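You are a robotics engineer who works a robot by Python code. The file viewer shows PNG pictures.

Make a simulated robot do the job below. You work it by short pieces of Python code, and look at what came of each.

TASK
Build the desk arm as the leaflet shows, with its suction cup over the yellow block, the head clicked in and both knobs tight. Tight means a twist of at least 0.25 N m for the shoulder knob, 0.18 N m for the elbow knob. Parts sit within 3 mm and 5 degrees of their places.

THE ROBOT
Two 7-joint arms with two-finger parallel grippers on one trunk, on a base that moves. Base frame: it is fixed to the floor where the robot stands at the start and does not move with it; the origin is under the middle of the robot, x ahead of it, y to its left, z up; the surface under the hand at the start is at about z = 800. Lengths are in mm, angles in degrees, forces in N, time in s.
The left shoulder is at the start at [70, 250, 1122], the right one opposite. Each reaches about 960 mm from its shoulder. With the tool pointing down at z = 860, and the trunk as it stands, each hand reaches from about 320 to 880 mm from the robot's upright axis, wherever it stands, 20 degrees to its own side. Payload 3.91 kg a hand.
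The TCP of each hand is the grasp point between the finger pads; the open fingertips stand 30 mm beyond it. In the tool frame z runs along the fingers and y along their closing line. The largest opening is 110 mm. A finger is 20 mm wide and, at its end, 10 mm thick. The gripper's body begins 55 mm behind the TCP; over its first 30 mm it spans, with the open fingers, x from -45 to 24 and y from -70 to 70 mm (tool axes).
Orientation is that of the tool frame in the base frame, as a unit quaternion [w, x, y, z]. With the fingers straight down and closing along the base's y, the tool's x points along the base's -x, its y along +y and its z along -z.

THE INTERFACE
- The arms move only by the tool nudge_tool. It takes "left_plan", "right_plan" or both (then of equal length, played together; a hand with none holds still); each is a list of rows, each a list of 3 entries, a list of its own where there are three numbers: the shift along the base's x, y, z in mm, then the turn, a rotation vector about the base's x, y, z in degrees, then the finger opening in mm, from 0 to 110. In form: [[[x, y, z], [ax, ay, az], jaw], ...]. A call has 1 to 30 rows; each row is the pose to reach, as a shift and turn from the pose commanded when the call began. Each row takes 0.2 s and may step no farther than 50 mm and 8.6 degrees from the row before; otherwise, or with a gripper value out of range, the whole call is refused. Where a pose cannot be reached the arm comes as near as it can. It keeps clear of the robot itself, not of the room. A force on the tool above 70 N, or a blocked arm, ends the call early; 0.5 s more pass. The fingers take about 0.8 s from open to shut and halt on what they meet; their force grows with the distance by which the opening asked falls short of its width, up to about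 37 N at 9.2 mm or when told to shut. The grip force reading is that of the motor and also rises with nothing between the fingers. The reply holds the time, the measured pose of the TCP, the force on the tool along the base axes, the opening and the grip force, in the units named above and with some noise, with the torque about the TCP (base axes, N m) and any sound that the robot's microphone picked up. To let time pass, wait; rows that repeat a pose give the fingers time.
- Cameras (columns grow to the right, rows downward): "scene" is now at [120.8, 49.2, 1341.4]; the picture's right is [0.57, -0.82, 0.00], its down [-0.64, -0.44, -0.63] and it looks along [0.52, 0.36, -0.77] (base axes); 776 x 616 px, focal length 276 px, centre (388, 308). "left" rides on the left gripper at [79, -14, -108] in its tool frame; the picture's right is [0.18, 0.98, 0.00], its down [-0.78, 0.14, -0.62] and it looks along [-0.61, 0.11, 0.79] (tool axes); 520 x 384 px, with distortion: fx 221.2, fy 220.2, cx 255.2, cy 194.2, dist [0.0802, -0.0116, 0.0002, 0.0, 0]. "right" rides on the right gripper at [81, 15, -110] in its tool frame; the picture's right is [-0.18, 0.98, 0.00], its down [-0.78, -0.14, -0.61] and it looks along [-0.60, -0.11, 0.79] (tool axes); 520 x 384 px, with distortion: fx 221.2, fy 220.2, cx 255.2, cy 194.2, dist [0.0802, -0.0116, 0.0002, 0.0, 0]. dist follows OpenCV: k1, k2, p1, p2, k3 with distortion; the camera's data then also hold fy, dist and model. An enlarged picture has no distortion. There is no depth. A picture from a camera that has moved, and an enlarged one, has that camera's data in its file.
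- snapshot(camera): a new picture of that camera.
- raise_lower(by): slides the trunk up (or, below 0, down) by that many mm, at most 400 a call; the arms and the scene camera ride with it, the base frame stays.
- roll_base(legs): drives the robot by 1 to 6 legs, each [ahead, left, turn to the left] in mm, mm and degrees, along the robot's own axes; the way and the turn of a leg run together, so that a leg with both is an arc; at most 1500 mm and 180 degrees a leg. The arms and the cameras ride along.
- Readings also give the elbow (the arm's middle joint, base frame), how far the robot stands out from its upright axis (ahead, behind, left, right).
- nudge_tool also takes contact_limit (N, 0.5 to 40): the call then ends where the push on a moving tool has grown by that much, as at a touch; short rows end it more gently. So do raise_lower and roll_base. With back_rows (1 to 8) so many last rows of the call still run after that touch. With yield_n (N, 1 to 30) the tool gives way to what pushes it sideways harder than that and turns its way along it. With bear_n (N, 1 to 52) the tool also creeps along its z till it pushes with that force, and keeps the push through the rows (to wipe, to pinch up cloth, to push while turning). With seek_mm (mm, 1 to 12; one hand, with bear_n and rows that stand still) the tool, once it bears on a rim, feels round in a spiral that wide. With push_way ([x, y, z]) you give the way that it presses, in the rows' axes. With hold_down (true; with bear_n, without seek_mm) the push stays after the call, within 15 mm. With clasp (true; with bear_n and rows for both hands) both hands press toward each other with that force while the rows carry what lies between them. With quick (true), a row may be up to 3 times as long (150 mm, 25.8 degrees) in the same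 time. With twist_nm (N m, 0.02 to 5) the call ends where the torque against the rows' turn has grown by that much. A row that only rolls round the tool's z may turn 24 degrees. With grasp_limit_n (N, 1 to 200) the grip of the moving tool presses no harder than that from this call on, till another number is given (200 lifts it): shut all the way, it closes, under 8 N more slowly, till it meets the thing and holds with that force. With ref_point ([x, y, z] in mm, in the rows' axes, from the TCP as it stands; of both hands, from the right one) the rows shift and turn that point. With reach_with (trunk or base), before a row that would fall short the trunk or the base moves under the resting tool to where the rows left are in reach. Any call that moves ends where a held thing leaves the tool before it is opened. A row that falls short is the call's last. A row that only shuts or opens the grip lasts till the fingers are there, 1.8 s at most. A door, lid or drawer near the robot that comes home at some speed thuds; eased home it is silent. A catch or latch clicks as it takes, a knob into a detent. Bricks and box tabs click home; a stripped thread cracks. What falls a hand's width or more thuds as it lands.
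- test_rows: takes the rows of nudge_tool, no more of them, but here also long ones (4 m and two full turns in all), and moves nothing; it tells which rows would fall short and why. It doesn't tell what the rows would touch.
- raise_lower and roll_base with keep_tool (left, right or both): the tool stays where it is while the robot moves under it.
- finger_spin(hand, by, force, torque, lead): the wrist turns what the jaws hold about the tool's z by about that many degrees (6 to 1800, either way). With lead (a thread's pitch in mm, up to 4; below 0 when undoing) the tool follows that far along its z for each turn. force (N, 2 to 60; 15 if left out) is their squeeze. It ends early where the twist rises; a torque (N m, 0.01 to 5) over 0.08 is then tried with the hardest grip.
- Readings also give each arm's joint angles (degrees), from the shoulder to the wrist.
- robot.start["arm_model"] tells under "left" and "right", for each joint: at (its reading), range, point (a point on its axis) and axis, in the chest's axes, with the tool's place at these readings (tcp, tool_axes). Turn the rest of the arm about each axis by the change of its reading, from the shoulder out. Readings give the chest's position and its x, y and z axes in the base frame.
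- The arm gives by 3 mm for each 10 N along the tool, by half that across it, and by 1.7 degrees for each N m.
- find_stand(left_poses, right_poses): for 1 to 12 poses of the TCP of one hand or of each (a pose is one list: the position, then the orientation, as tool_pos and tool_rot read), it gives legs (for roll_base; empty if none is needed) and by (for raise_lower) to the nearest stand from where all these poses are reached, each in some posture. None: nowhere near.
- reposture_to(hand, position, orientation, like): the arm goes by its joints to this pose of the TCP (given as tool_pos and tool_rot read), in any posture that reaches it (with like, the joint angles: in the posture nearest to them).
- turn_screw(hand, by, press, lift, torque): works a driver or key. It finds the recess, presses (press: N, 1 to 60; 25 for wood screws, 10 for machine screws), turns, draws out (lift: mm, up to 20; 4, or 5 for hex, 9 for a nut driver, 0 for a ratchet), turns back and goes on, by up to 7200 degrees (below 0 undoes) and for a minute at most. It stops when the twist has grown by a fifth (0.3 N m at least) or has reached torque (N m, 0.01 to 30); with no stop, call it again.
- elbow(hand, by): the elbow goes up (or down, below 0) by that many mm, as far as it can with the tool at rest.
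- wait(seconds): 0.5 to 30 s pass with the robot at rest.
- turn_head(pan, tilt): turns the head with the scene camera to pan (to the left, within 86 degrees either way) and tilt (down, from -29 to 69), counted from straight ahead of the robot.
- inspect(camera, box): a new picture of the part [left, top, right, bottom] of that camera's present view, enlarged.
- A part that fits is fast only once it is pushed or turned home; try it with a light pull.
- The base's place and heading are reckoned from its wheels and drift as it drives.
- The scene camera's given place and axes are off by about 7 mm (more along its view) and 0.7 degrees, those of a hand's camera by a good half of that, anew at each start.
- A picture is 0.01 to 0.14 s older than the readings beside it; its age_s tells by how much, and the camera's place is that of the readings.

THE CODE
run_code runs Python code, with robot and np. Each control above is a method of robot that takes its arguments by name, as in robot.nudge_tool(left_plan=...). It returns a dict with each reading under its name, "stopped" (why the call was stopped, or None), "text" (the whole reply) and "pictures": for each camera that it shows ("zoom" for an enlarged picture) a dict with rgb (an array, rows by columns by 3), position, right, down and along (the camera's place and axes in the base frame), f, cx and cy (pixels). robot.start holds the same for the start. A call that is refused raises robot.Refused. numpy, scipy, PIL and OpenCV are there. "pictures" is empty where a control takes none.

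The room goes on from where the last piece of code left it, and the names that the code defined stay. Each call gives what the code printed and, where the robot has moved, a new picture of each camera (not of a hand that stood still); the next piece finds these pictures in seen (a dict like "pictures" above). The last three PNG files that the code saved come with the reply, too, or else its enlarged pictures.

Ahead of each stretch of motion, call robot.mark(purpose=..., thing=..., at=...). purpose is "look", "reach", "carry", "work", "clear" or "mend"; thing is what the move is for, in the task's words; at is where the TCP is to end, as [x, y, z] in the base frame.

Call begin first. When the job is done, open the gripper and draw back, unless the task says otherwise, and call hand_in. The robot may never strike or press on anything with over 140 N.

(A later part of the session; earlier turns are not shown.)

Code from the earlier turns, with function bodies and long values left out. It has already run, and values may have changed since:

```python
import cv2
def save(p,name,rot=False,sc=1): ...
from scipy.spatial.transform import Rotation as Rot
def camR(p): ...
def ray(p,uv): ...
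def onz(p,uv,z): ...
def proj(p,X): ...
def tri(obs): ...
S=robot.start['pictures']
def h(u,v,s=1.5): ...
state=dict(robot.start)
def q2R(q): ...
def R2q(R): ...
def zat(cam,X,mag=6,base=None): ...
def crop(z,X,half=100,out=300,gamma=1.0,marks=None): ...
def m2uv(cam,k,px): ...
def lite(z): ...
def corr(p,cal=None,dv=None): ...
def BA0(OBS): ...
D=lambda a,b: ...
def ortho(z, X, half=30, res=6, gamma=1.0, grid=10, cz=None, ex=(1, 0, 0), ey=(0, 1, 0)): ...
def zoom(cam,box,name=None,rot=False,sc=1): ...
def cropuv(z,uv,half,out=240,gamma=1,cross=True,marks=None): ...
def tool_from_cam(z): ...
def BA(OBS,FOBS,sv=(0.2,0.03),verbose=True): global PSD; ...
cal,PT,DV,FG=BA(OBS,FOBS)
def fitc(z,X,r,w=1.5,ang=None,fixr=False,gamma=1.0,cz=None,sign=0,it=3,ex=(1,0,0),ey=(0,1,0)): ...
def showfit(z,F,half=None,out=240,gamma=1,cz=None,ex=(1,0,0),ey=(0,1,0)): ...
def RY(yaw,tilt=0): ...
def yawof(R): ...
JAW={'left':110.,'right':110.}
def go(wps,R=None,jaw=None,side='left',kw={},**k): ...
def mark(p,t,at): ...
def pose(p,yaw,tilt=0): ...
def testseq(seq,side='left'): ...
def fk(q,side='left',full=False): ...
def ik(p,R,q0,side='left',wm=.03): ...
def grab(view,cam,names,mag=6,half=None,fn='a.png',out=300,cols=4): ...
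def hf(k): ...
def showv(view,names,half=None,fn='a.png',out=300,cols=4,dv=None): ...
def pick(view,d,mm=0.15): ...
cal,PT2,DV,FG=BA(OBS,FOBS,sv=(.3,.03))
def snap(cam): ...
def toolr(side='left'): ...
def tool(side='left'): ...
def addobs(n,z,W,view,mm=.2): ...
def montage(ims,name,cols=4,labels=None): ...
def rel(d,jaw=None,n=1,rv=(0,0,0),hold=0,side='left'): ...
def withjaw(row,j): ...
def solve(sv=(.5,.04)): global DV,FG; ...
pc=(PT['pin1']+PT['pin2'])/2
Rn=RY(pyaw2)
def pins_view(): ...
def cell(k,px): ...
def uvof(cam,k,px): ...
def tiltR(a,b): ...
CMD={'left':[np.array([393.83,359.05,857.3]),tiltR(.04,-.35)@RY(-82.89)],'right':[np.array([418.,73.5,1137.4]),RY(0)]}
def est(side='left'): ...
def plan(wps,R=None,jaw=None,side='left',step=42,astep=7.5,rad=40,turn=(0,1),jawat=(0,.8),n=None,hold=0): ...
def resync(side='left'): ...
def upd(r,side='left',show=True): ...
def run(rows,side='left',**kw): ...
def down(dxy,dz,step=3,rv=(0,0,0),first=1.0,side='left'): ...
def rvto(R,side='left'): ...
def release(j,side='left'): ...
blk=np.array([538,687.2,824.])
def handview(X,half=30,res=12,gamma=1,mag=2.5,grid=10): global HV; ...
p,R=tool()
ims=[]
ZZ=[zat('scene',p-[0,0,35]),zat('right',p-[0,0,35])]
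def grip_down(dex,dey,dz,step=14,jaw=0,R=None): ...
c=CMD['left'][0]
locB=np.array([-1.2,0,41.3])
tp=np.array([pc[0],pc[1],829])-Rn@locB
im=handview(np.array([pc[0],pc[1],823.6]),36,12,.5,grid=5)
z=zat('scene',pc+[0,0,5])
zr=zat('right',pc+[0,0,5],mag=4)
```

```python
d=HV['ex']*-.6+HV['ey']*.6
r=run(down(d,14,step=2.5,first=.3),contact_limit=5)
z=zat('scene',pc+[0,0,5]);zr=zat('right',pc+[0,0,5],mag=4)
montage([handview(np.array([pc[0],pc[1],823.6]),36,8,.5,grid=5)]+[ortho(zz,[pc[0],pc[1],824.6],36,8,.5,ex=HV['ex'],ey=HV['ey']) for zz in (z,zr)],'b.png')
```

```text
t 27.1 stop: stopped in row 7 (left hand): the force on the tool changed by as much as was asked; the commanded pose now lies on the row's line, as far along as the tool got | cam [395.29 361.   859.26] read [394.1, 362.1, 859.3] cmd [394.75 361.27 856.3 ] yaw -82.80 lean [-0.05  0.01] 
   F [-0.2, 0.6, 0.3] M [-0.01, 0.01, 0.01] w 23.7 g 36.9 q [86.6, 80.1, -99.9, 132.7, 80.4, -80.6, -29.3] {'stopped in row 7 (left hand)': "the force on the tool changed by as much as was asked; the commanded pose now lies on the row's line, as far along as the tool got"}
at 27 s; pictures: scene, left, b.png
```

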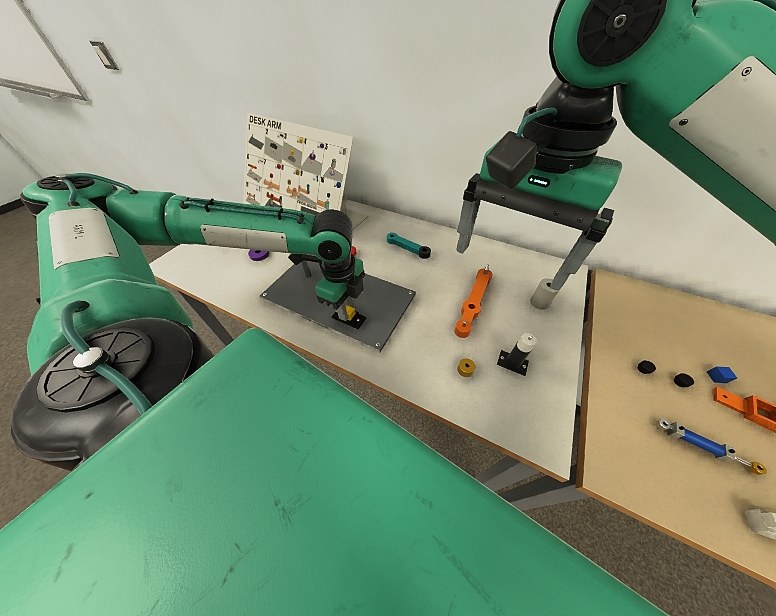

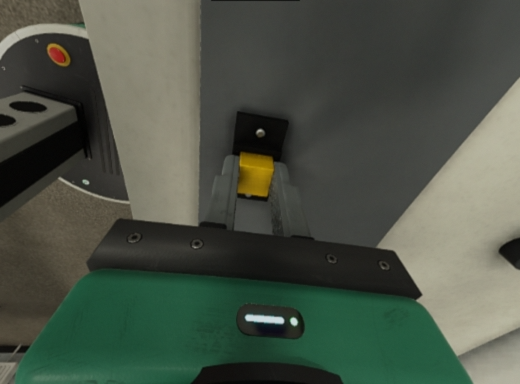

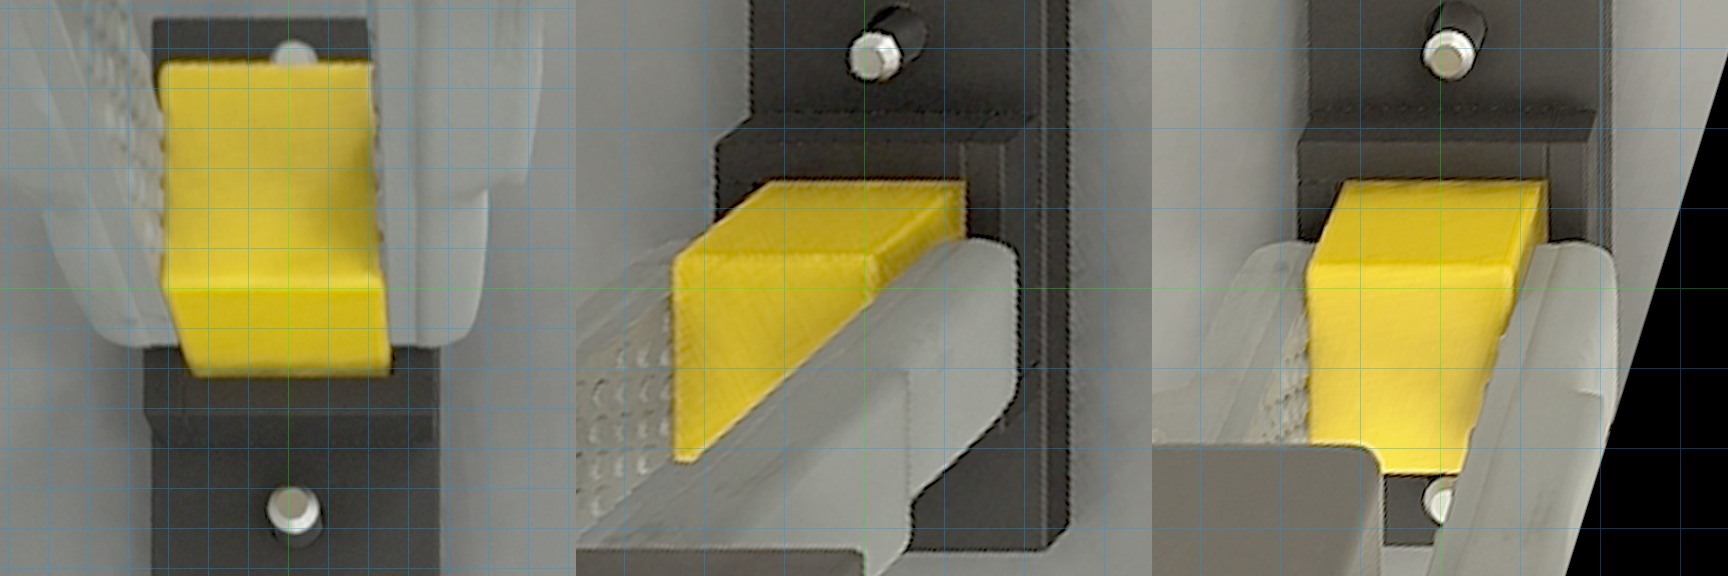

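```python
solve();print(PT['purple'],PT['posttop'])
def testposes(seq,side='left'):
    p0,Rc=CMD[side]
    rows=[[[float(a) for a in np.array(p)-p0],[float(a) for a in np.degrees(Rot.from_matrix(R@Rc.T).as_rotvec())],JAW[side]] for p,R in seq]
    return robot.test_rows(**{side+'_plan':rows})['text']
qc=np.array(state['left_joint angles'])
for yaw in (-85,-100,-120):
    Rr=RY(yaw,-30)
    for P in ([434,737,833],[446,537,970],[446,537,845]):
        q,e=ik(np.array(P),Rr,qc);print(yaw,P,q.round(0),round(e,2),[x.round(0) for x in fk(q,full=True)[2][3:6:2]])
    print(testposes([([425,440,1000],RY(-83)),([434,700,1000],Rr),([434,737,833],Rr),([434,737,990],Rr),([446,537,990],Rr),([446,537,845],Rr)]))
```

```text
rms obs 0.31917281777959894 fing 0.46522344363055107 fg [ 9.65  0.53 30.27]
scene [-0.42  3.79 -5.3   0.23 -0.31  0.43] +- [0.82 0.91 1.01 0.06 0.06 0.07]
left [  0.26  -3.43 -11.86  -0.03  -0.02   0.34] +- [0.29 0.61 0.82 0.07 0.06 0.07]
right [ 0.44 -2.81 -3.3  -0.18  0.18 -0.06] +- [0.3  0.62 0.89 0.08 0.07 0.07]
worst [('nh2', 'scene3', np.float64(1.2)), ('red', 'left1', np.float64(1.1)), ('ua_c', 'scene0', np.float64(1.1)), ('purple', 'scene0', np.float64(0.9)), ('s_fr', 'scene1', np.float64(0.8))]
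[434.88 747.71 813.73] [445.9  547.19 927.64]
-85 [434, 737, 833] [ 25.  90. -44.  94.  58. -79. -73.] 0.0 [array([  91.,  649., 1114.]), array([442., 642., 998.])]
-85 [446, 537, 970] [  97.   82.  -95.  118.   68. -110.  -53.] 0.01 [array([ 143.,  643., 1129.]), array([ 454.,  442., 1135.])]
-85 [446, 537, 845] [ 72.  80. -88. 116.  58. -97. -47.] 0.0 [array([ 153.,  640., 1096.]), array([ 454.,  442., 1010.])]
every row is in reach
-100 [434, 737, 833] [  4.  97. -30.  97.  61. -64. -81.] 0.0 [array([  85.,  647., 1161.]), array([418., 643., 998.])]
-100 [446, 537, 970] [  84.   86.  -82.  122.   63. -105.  -68.] 0.0 [array([ 120.,  647., 1121.]), array([ 430.,  443., 1135.])]
-100 [446, 537, 845] [ 60.  83. -77. 119.  52. -92. -60.] 0.0 [array([ 130.,  644., 1094.]), array([ 430.,  443., 1010.])]
every row is in reach
-120 [434, 737, 833] [ 11. 102. -42.  99.  62. -48. -96.] 0.0 [array([  72.,  643., 1193.]), array([387., 655., 998.])]
-120 [446, 537, 970] [ -2. 112.  -9. 126.  70. -72. -77.] 0.0 [array([  96.,  622., 1268.]), array([ 399.,  455., 1135.])]
-120 [446, 537, 845] [ 37.  88. -55. 123.  48. -80. -78.] 0.0 [array([  98.,  648., 1106.]), array([ 399.,  455., 1010.])]
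every row is in reach
at 27 s; pictures: scene
```

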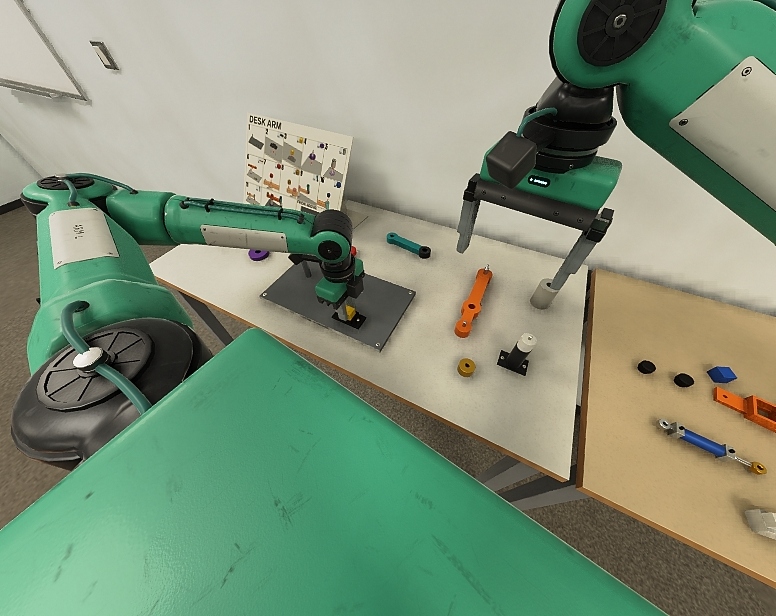

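```python
c=CMD['left'][0];Rr=RY(-110,-30);exr=np.array([np.cos(np.radians(-110)),np.sin(np.radians(-110)),0])
ring=PT['purple'].copy();g=np.array([ring[0],ring[1],833.2])+exr*10.5
mark('clear','yellow block',c+[0,0,60])
run(release(40))
mark('reach','purple ring',g)
go([[c[0],c[1],910],[400,440,1000],[g[0],g[1]-20,1000],g+[0,0,80],g+[0,0,27]],Rr,80,rad=50,turn=(.15,.9),jawat=(.15,.8))
def handview(X,half=30,res=12,gamma=1,mag=2.5,grid=10,ref=None):
    # top-down view of the level plane through X, centred plumb under a point of the tool
    p,R=tool();z=zat('left',X,mag=mag);ey=R[:,1]*[1,1,0];ey/=np.linalg.norm(ey);ex=np.cross(ey,[0,0,1])
    C=p+R@(np.array([0,0,25.]) if ref is None else ref);C[2]=X[2]
    global HV;HV=dict(z=z,C=C,ex=ex,ey=ey,p=p,R=R,half=half,res=res)
    return ortho(z,C,half,res,gamma,grid=grid,ex=ex,ey=ey)
def hfit(X,r,w=3,**k):
    F=fitc(HV['z'],X,r,w,ex=HV['ex'],ey=HV['ey'],**k);d=F['X']-HV['C']
    print('fit',F['X'],'r %.2f mad %.2f'%(F['r'],F['mad']),'ex %.2f ey %.2f'%(d@HV['ex'],d@HV['ey']));F['d']=np.array([d@HV['ex'],d@HV['ey']]);return F
def overlay(im,F,col=(0,255,0)):
    n=im.shape[0];c=corr(HV['z'])
    for e in list(F['E'])+[F['X']]:
        d=onz(c,proj(c,e),HV['C'][2])-HV['C'];cv2.circle(im,(int((n/2-d@HV['ey']*HV['res'])*16),int((n/2-d@HV['ex']*HV['res'])*16)),16,col,-1,cv2.LINE_AA,4)
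    return im
refR=Rr.T@(np.array([ring[0],ring[1],807])-g)
im=handview(ring,38,10,ref=refR);F=hfit(ring,28.7);montage([overlay(im,F)],'a.png')
```

```text
t 27.7 stop: None | cam [393.7  360.55 860.34] read [393.9, 360.9, 859.7] cmd [394.7  361.55 859.28] yaw -82.82 lean [-0.03 -0.12] 
   F [0.2, -0.2, -1.0] M [0.0, 0.0, 0.0] w 40.1 g 0.1 q [86.6, 80.1, -99.9, 132.8, 80.4, -80.6, -29.3] {'left_mean force': [-0.17, 0.04, 0.75], 'right_mean force': [0.04, 0.05, 0.32]}
t 31.9 stop: None | cam [432.21 736.93 860.24] read [430.6, 737.1, 859.1] cmd [431.29 737.84 860.2 ] yaw -109.68 lean [ 9.75 26.84] 
   F [0.5, -0.6, 0.4] M [-0.02, 0.02, 0.0] w 79.3 g 0.0 q [85.4, 97.5, -99.8, 101.0, 57.0, -69.5, -96.5] {}
fit [435.43 749.74 813.73] r 28.74 mad 0.01 ex -2.70 ey -1.36
at 32 s; pictures: scene, left, a.png
```

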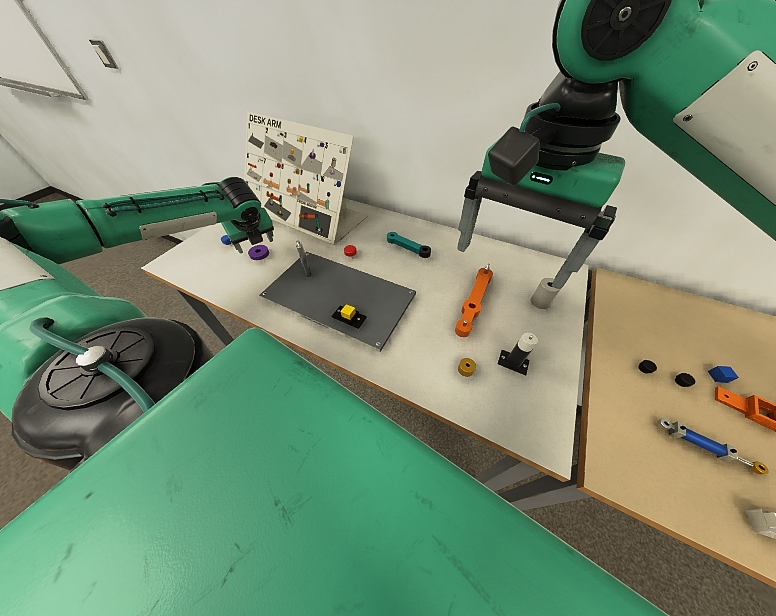

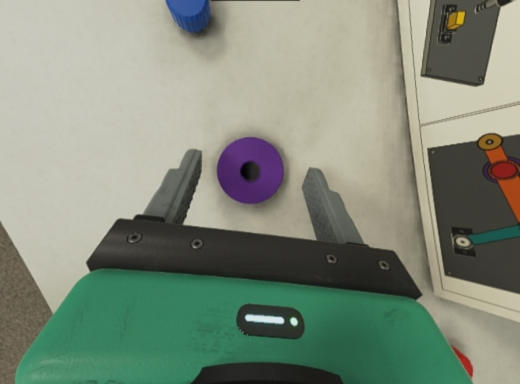

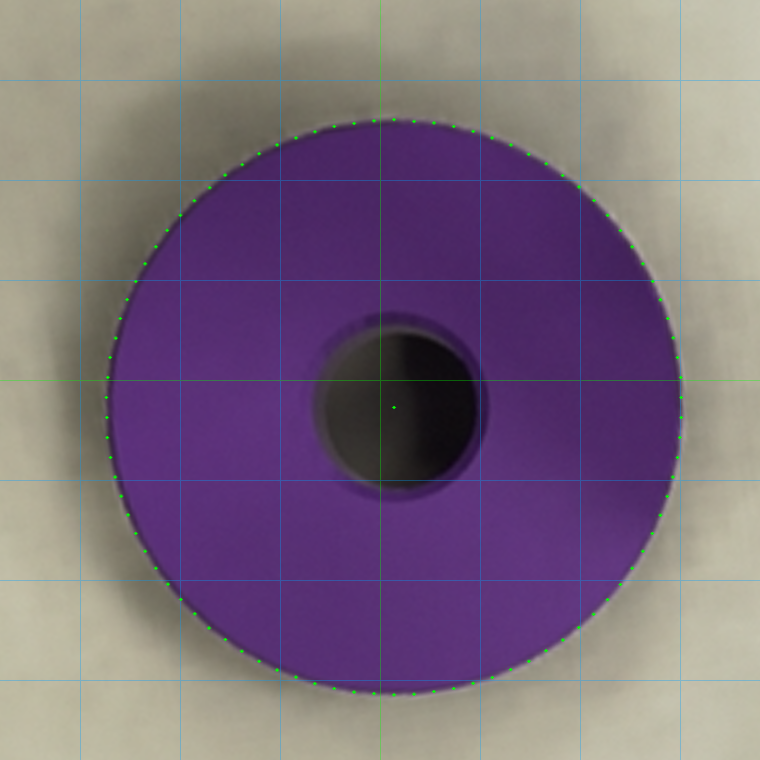

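```python
grip_down(-2.7,-1.3,26.7)
im=handview(ring-[0,0,1.7],38,10,ref=refR);F=hfit(HV['C'],29);montage([overlay(im,F)],'a.png')
save(zat('scene',ring),'b.png')
```

```text
t 33.6 stop: None | cam [430.46 741.97 834.37] read [429.5, 742.3, 833.9] cmd [430.97 740.82 833.5 ] yaw -109.63 lean [ 9.86 26.82] 
   F [0.3, 0.3, -0.8] M [0.03, -0.01, 0.01] w 56.6 g 36.7 q [82.9, 96.6, -101.7, 99.4, 55.8, -65.3, -94.5] {'left_mean force': [0.13, -0.32, -0.16], 'right_mean force': [0.14, 0.11, 0.12]}
fit [433.94 750.67 812.03] r 29.21 mad 0.05 ex 1.10 ey 0.21
at 34 s; pictures: scene, left, a.png, b.png
```

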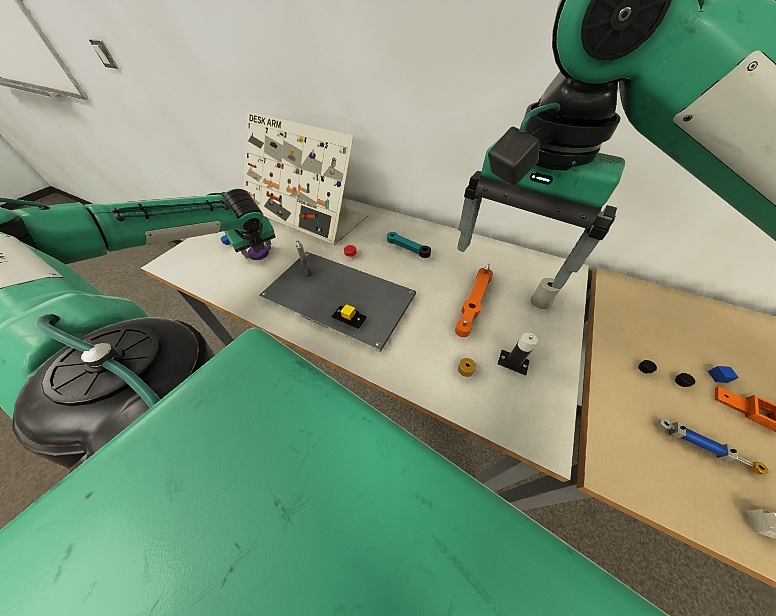

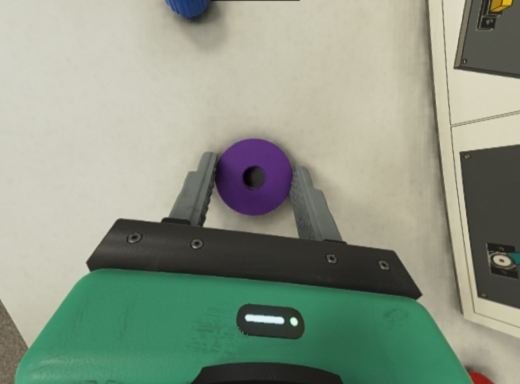

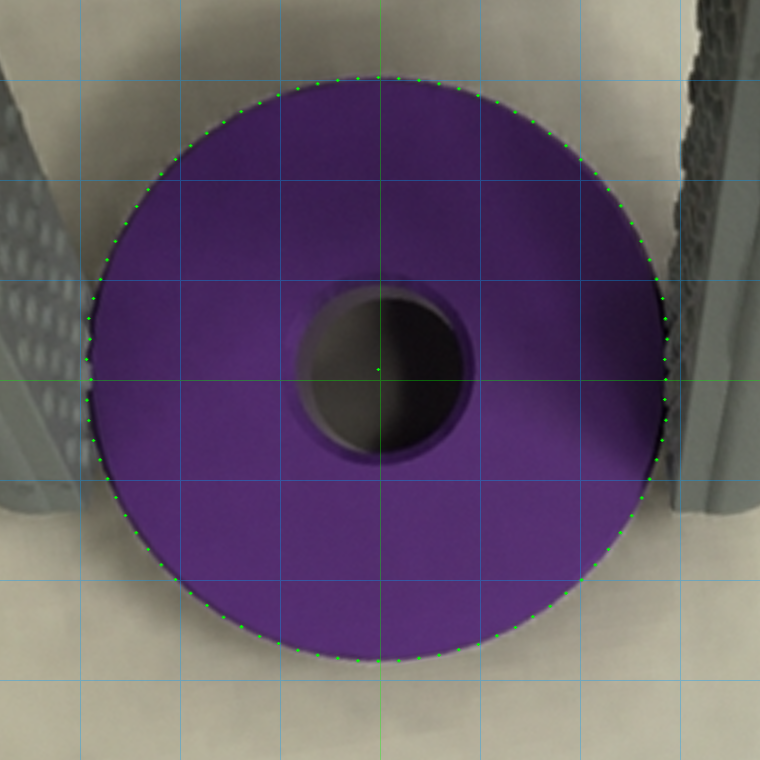

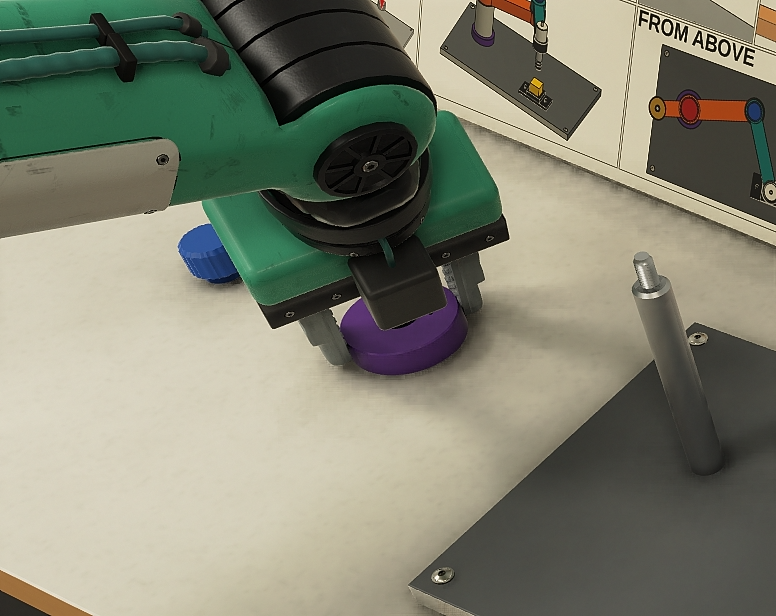

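```python
p,R=tool();locR=R.T@(F['X']+[0,0,1.1]-p);print(locR)
c=CMD['left'][0];post=PT['posttop'].copy();tp=post+[0,0,12+5]-R@locR
mark('carry','purple ring onto the post',tp-[0,0,121])
go([[c[0],c[1],995],[tp[0],tp[1],995],tp],None,rad=[50,20])
p,R=tool();Xr=p+R@locR
im=handview(Xr,38,10,ref=locR);F=hfit(Xr,29);im=overlay(im,F)
im2=handview(post,19,20,ref=locR,grid=5,mag=5);F2=hfit(post,3.1,1.5);montage([im,overlay(im2,F2)],'a.png')
save(zat('scene',post),'b.png')
```

```text
[-2.48  0.24 23.08]
t 36.6 stop: None | cam [441.31 536.67 966.73] read [441.0, 537.5, 967.5] cmd [442.42 538.5  965.88] yaw -109.78 lean [ 9.96 26.91] 
   F [-0.1, -0.4, -1.9] M [0.02, -0.02, 0.01] w 56.6 g 37.2 q [88.1, 89.2, -86.1, 125.8, 61.9, -99.4, -76.0] {}
fit [444.72 545.55 945.51] r 29.02 mad 0.05 ex -0.10 ey -0.15
fit [446.38 547.26 927.64] r 3.81 mad 0.17 ex -2.27 ey 0.84
at 37 s; pictures: scene, left, a.png, b.png
```

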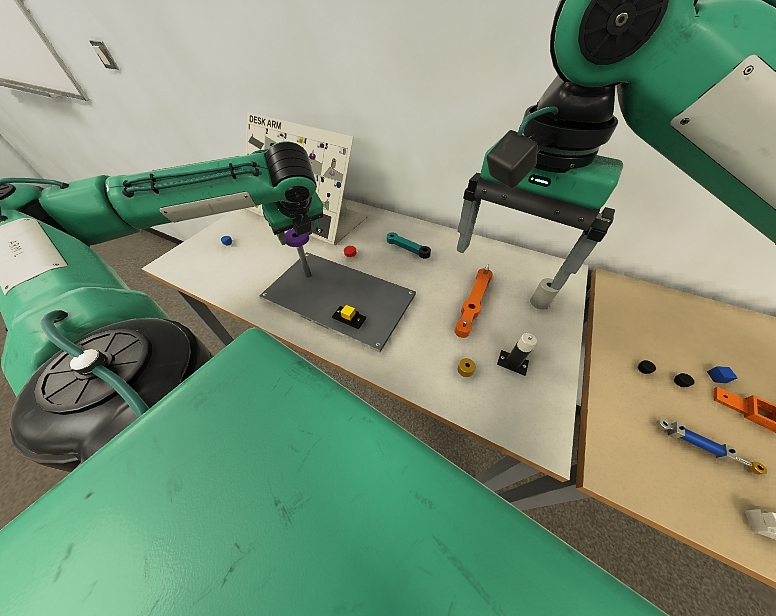

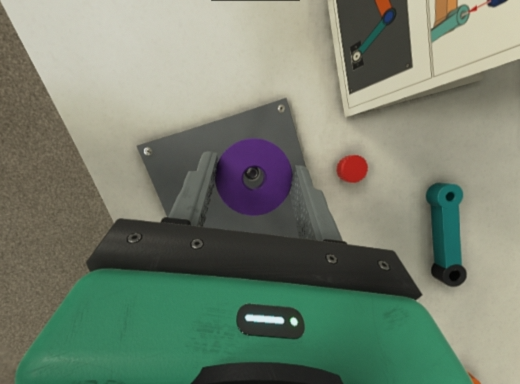

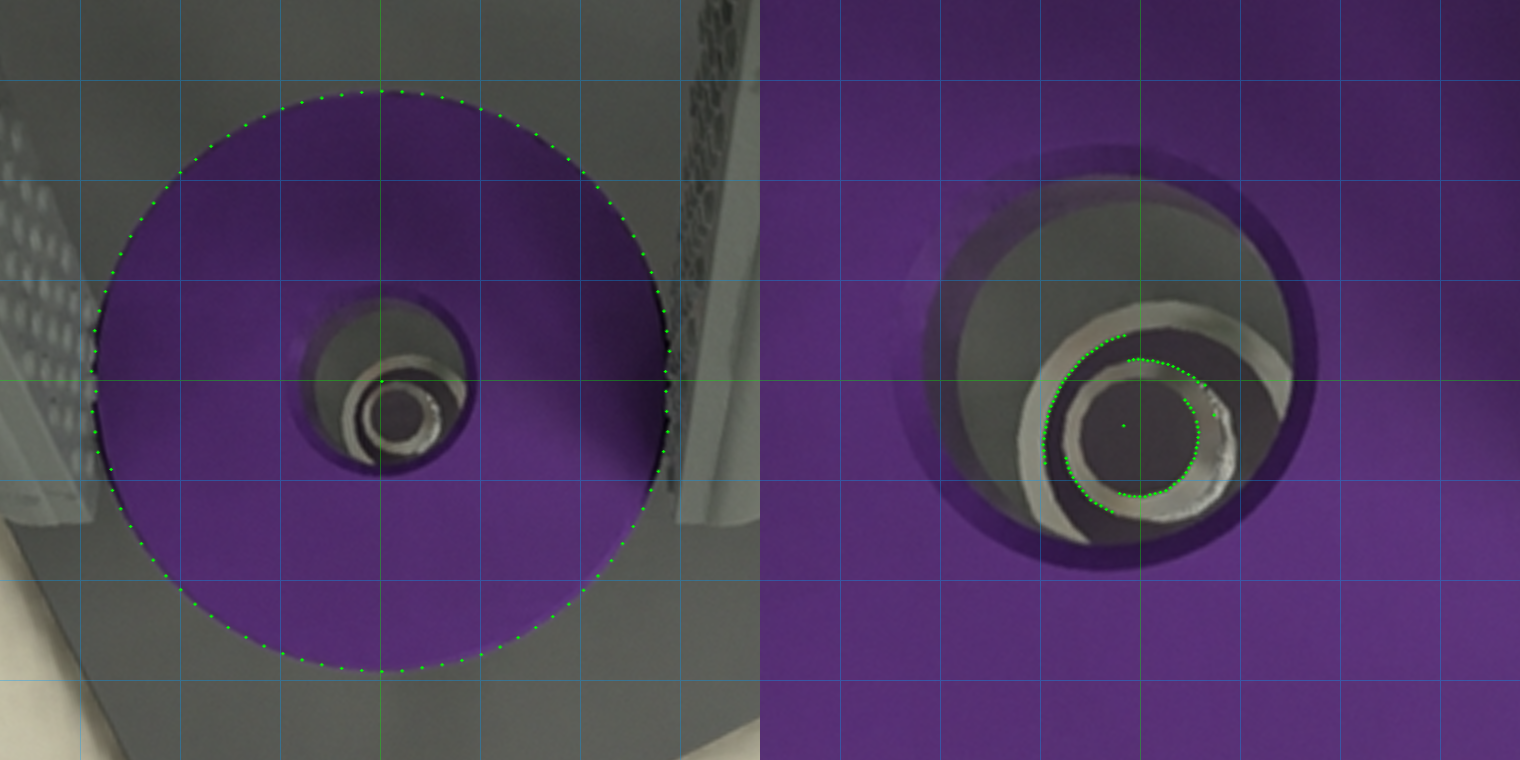

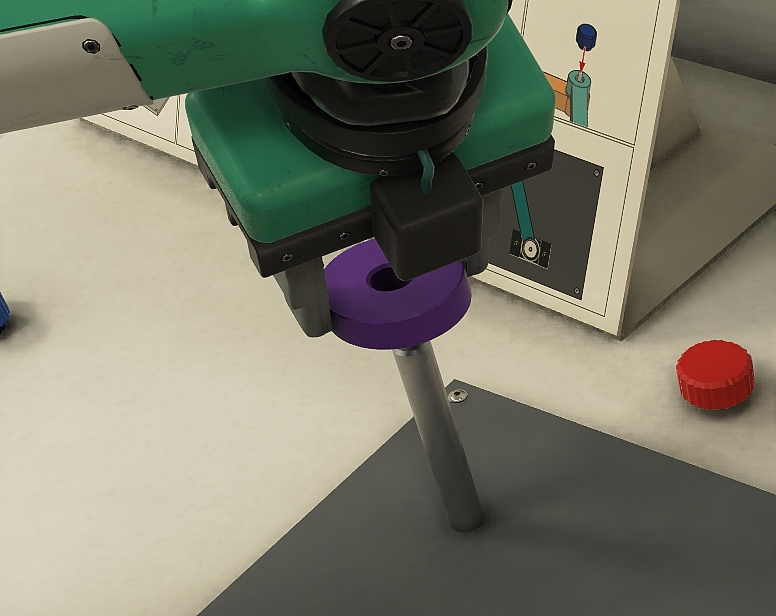

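```python
def downz(dxy,zs,rv=(0,0,0),side='left'):
    return [[[float(dxy[0]),float(dxy[1]),-float(z)],[float(a) for a in rv],JAW[side]] for z in zs]
d=HV['ex']*-2.7+HV['ey']*.2
r=run(downz(d,[2]+list(np.arange(7,118,5))+[119.5,122,124.5,127]),contact_limit=9)
p,R=tool();Xr=p+R@locR
im=handview(Xr,38,10,ref=locR);F=hfit(Xr,29);montage([overlay(im,F)],'a.png')
save(zat('scene',Xr+[0,0,30]),'b.png')
```

```text
t 42.9 stop: stopped in row 28 (left hand): the force on the tool changed by as much as was asked; the commanded pose now lies on the row's line, as far along as the tool got | cam [441.02 539.13 843.72] read [443.1, 539.2, 845.2] cmd [443.52 540.97 838.88] yaw -109.74 lean [ 9.91 26.94] 
   F [0.6, -1.4, 0.9] M [0.04, 0.04, -0.03] w 56.5 g 37.0 q [75.1, 86.8, -93.4, 122.5, 50.4, -85.3, -67.5] {'stopped in row 28 (left hand)': "the force on the tool changed by as much as was asked; the commanded pose now lies on the row's line, as far along as the tool got"}
fit [444.4  547.95 822.5 ] r 29.11 mad 0.06 ex -0.03 ey -0.13
at 43 s; pictures: scene, left, a.png, b.png
```

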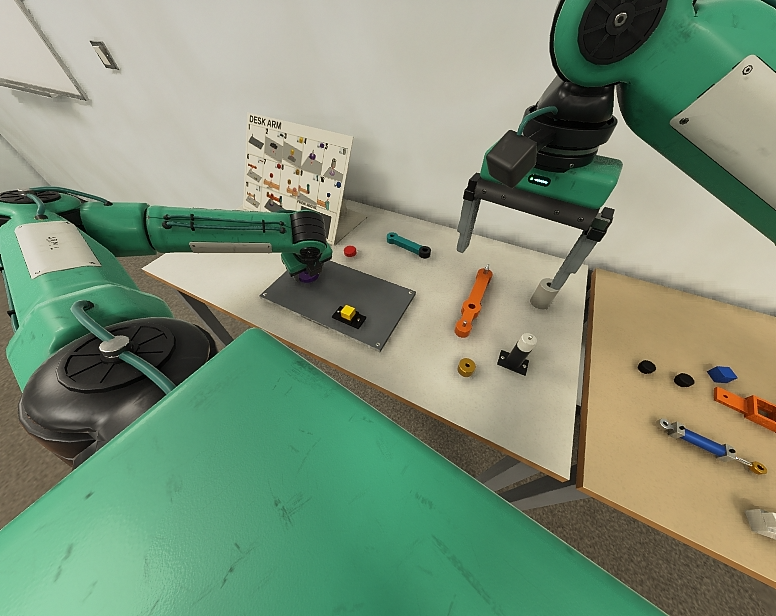

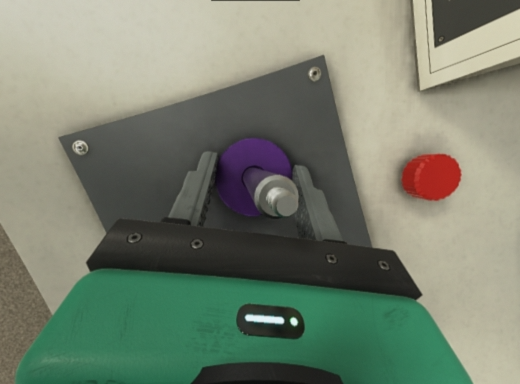

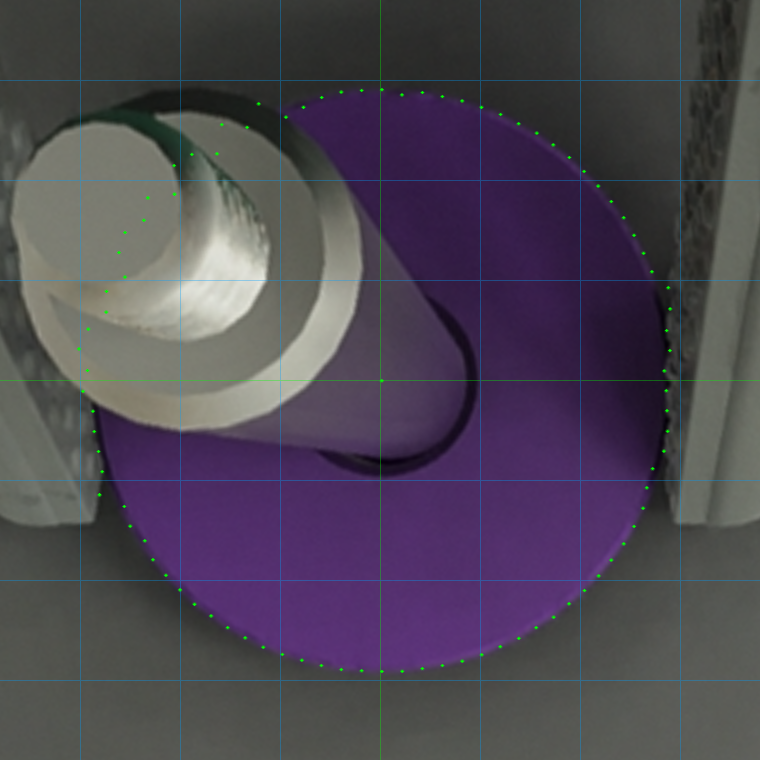

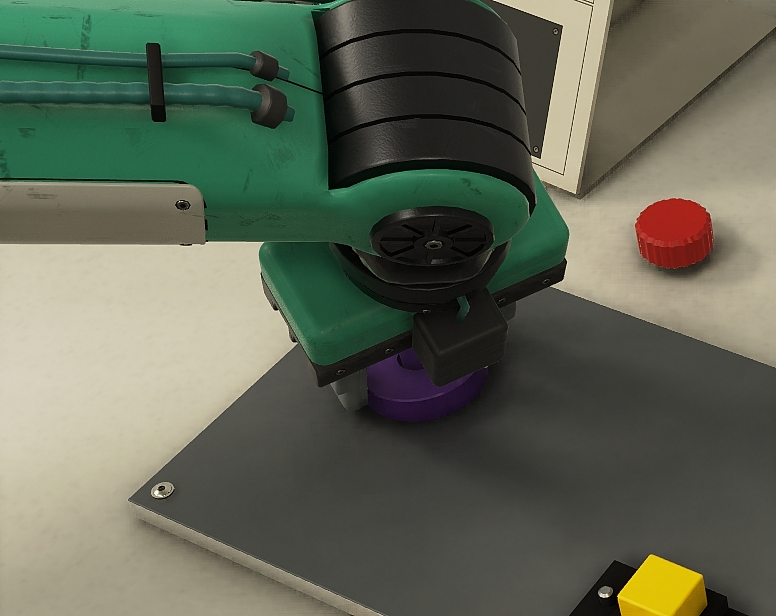

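```python
grab('left5','left',['posttop','s_nl','s_fl','red'],mag=4,fn='a.png')
cs=corr(S['scene'])
for uv in [(590,267),(350,200),(575,479),(142,269),(455,230)]:print(uv,onz(cs,uv,800))
cr=corr(S['right'])
for uv in [(0,200),(30,212),(5,140),(470,216)]:print(uv,onz(cr,uv,800))
zoom('right',[0,100,170,320],'b.png',rot=True,sc=2)
zoom('scene',[520,200,776,400],'c.png')
print(testposes([([400,-290,1137],RY(0))],'right'))
print(PT['sleeve'])
```

```text
(590, 267) [933.5  -89.59 800.  ]
(350, 200) [834.76 722.6  800.  ]
(575, 479) [ 351.34 -166.82  800.  ]
(142, 269) [198.77 981.99 800.  ]
(455, 230) [881.1  310.91 800.  ]
(0, 200) [ 586.15 -584.94  800.  ]
(30, 212) [ 633.42 -550.15  800.  ]
(5, 140) [ 450.7  -444.48  800.  ]
(470, 216) [849.73 572.66 800.  ]
every row is in reach
[715.16  -7.79 864.39]
at 43 s; pictures: scene, a.png, b.png, c.png
```

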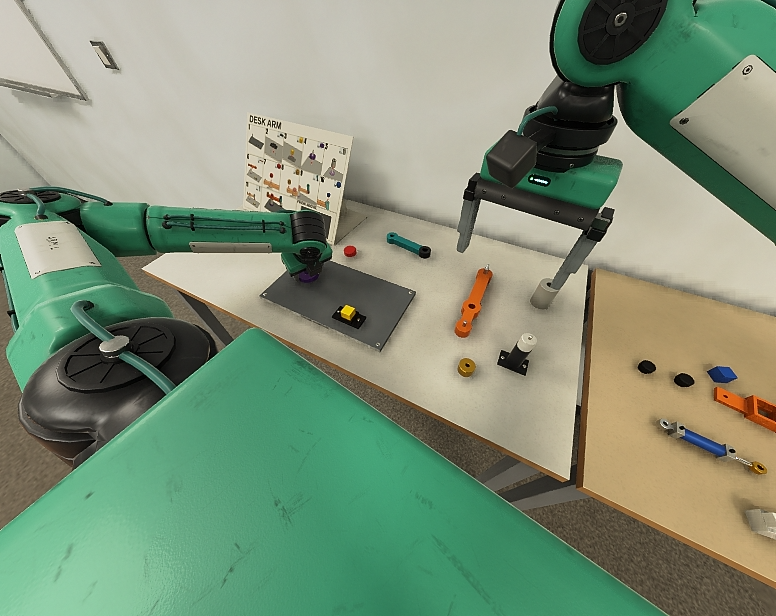

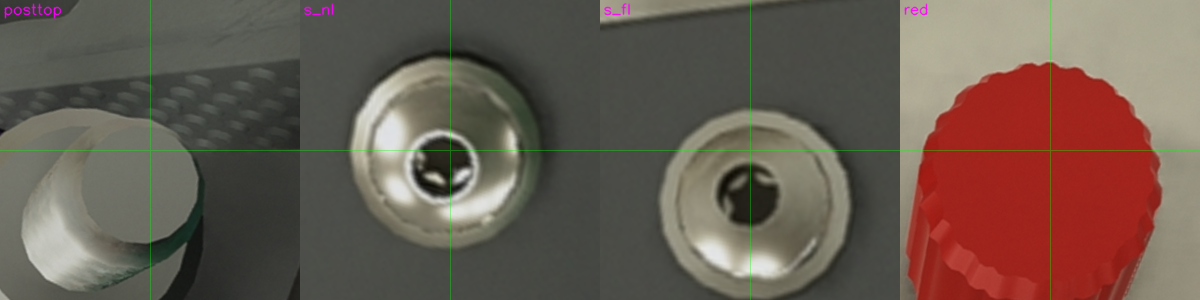

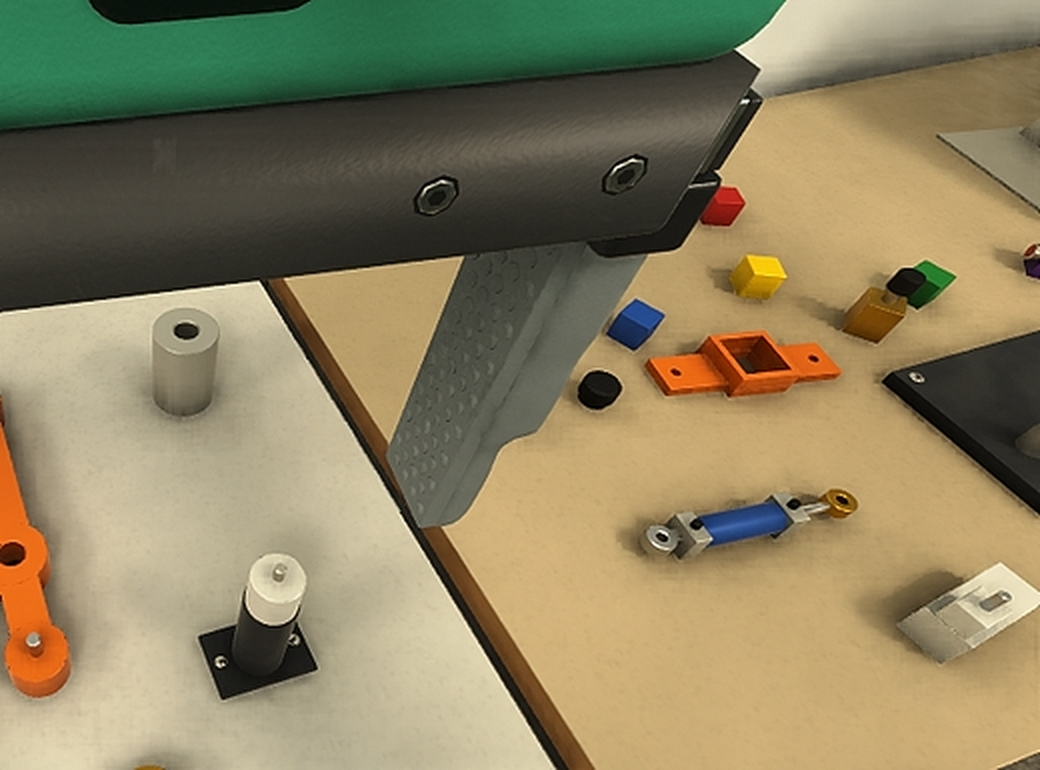

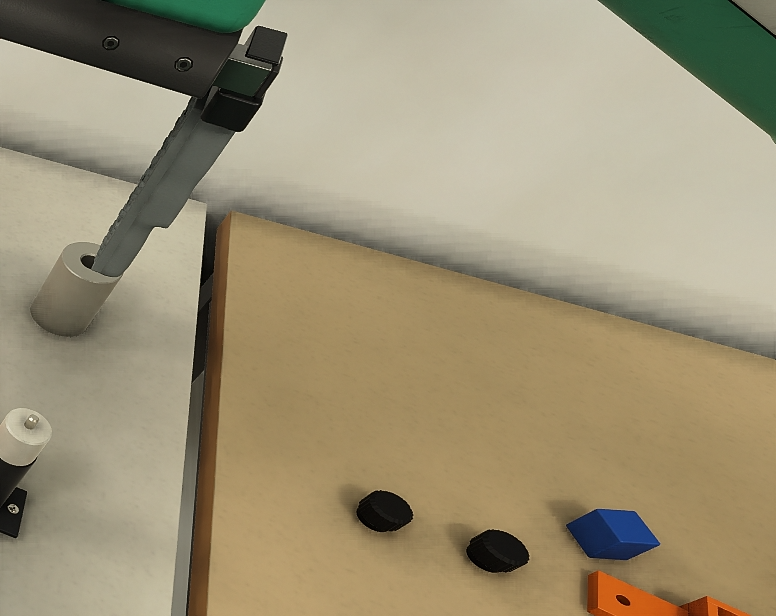

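```python
pick('left5',dict(posttop=(140,181),s_nl=(443,165),s_fl=(747,194),red=(1042,165,.3)))
def run2(L,Rr_,**kw):
    n=max(len(L),len(Rr_));L=L+[L[-1]]*(n-len(L));Rr_=Rr_+[Rr_[-1]]*(n-len(Rr_))
    if kw.pop('test',False): return robot.test_rows(left_plan=L,right_plan=Rr_)['text']
    r=robot.nudge_tool(left_plan=L,right_plan=Rr_,**kw)
    for side,rows in (('left',L),('right',Rr_)):
        JAW[side]=rows[-1][2];CMD[side]=[CMD[side][0]+rows[-1][0],Rot.from_rotvec(np.radians(rows[-1][1])).as_matrix()@CMD[side][1]];upd(r,side)
        if r['stopped']: resync(side)
    return r
c=CMD['left'][0];slv=PT['sleeve']+[0,0,.5];Rs_=RY(-45)
mark('clear','purple ring',c+[0,0,60])
run(release(72))
Lp=plan([c+[0,0,75]+exr*6,[520,380,1000],[slv[0]-10,slv[1]+20,985],slv+[0,0,43]],Rs_,68,rad=45,turn=(.22,.9),jawat=(.3,.8))
Rp=plan([[400,-290,1137]],None,side='right')
t=run2(Lp,Rp,test=True);print(len(Lp),len(Rp),t)
if t.startswith('every'):
    mark('reach','grey sleeve',slv)
    run2(Lp,Rp)
    im=handview(slv,32,11);F=hfit(slv,22.7,2.5,ang=np.arange(-100,101,3));im=overlay(im,F);F2=hfit(F['X'],8.5,1.5,sign=1);montage([overlay(im,F2)],'a.png')
    save(zat('scene',[446,547,860]),'b.png')
```

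```text
t 43.5 stop: None | cam [442.26 541.89 844.51] read [442.2, 541.1, 844.5] cmd [442.06 539.16 844.46] yaw -109.68 lean [ 9.77 26.93] 
   F [0.5, -0.4, -0.8] M [-0.03, 0.02, 0.02] w 72.4 g 0.1 q [75.1, 86.9, -93.4, 122.3, 50.5, -85.1, -67.7] {'left_mean force': [-0.43, -0.43, 0.23], 'right_mean force': [-0.26, -0.12, -0.13]}
24 12 every row is in reach
t 49.4 stop: None | cam [717.08  -5.21 907.4 ] read [715.5, -5.6, 907.6] cmd [715.16  -7.79 907.89] yaw -45.14 lean [-0.09  0.11] 
   F [0.2, 0.4, -0.2] M [0.0, 0.0, 0.01] w 69.4 g 0.0 q [88.2, 6.7, -90.4, 59.0, 88.7, -88.3, 7.2] {}
t 49.4 stop: None | cam [ 399.3  -291.34 1138.67] read [398.5, -292.2, 1138.4] cmd [ 400. -290. 1137.] yaw -0.09 lean [-0.09 -0.01] 
   F [1.2, -0.4, -0.3] M [0.0, 0.0, 0.01] w 110.0 g 0.0 q [111.6, 64.4, -77.2, 125.8, 117.6, -109.6, 67.3] {}
fit [716.07  -8.26 864.89] r 22.85 mad 0.04 ex 1.52 ey -2.88
fit [715.78  -8.   864.89] r 8.23 mad 0.03 ex 1.13 ey -2.89
at 49 s; pictures: scene, right, left, a.png, b.png
```

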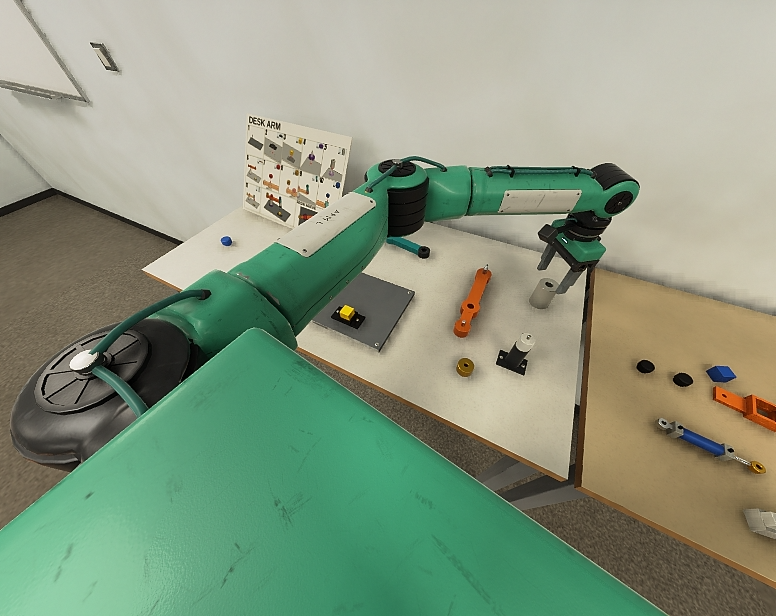

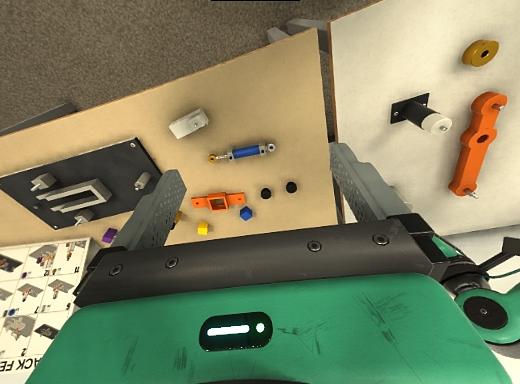

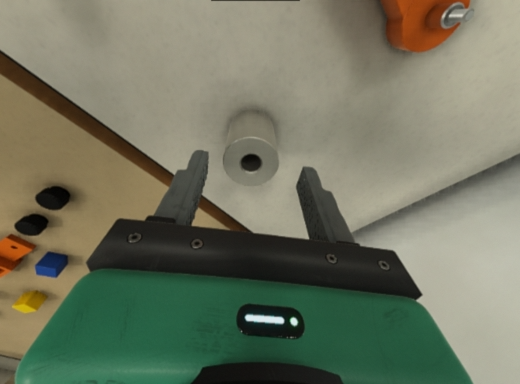

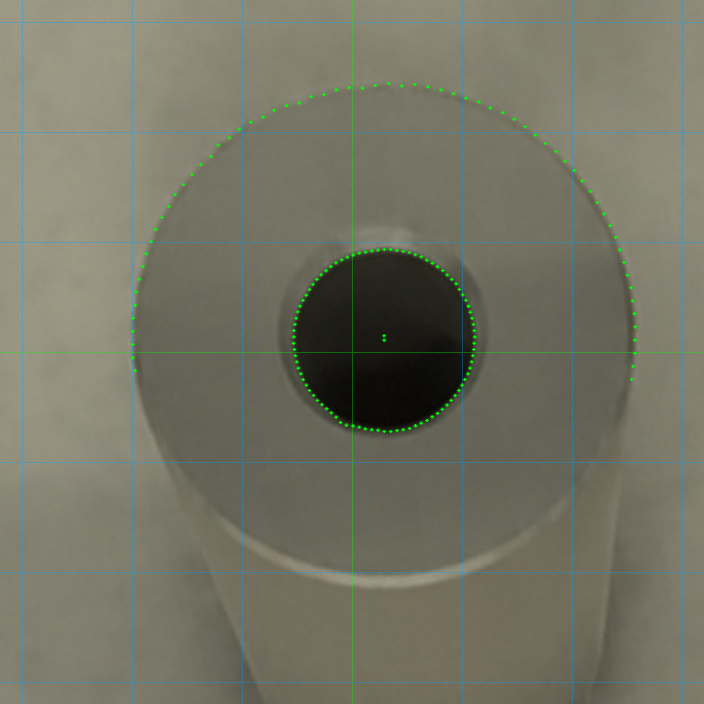

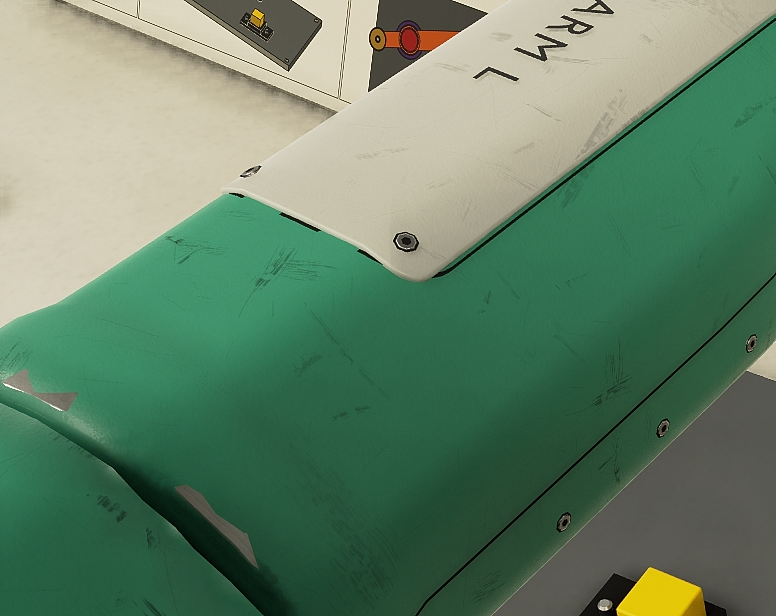

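```python
grip_down(1.6,-2.9,42)
im=handview(slv,32,11);F=hfit(slv,22.8,2.5,ang=np.arange(-70,71,2));im=overlay(im,F);F2=hfit(F['X'],8.3,1.5,sign=1);montage([overlay(im,F2)],'a.png')
p,R=tool();locS=R.T@(F['X']-p);print(locS)
```

```text
t 51.7 stop: None | cam [715.14  -8.55 866.2 ] read [714.3, -9.3, 864.7] cmd [714.23 -10.97 865.89] yaw -44.99 lean [ 0.04 -0.32] 
   F [-0.2, -0.7, -0.4] M [-0.09, -0.04, -0.01] w 45.9 g 37.4 q [85.0, 6.1, -91.9, 58.0, 87.1, -84.8, 7.0] {'left_mean force': [0.09, 0.01, 0.24], 'right_mean force': [-0.11, 0.25, -0.2]}
fit [714.82  -8.4  864.89] r 22.80 mad 0.04 ex -0.44 ey -0.03
fit [714.51  -8.08 864.89] r 8.26 mad 0.03 ex -0.89 ey -0.02
[ 0.34 -0.12  1.31]
at 52 s; pictures: scene, left, a.png
```

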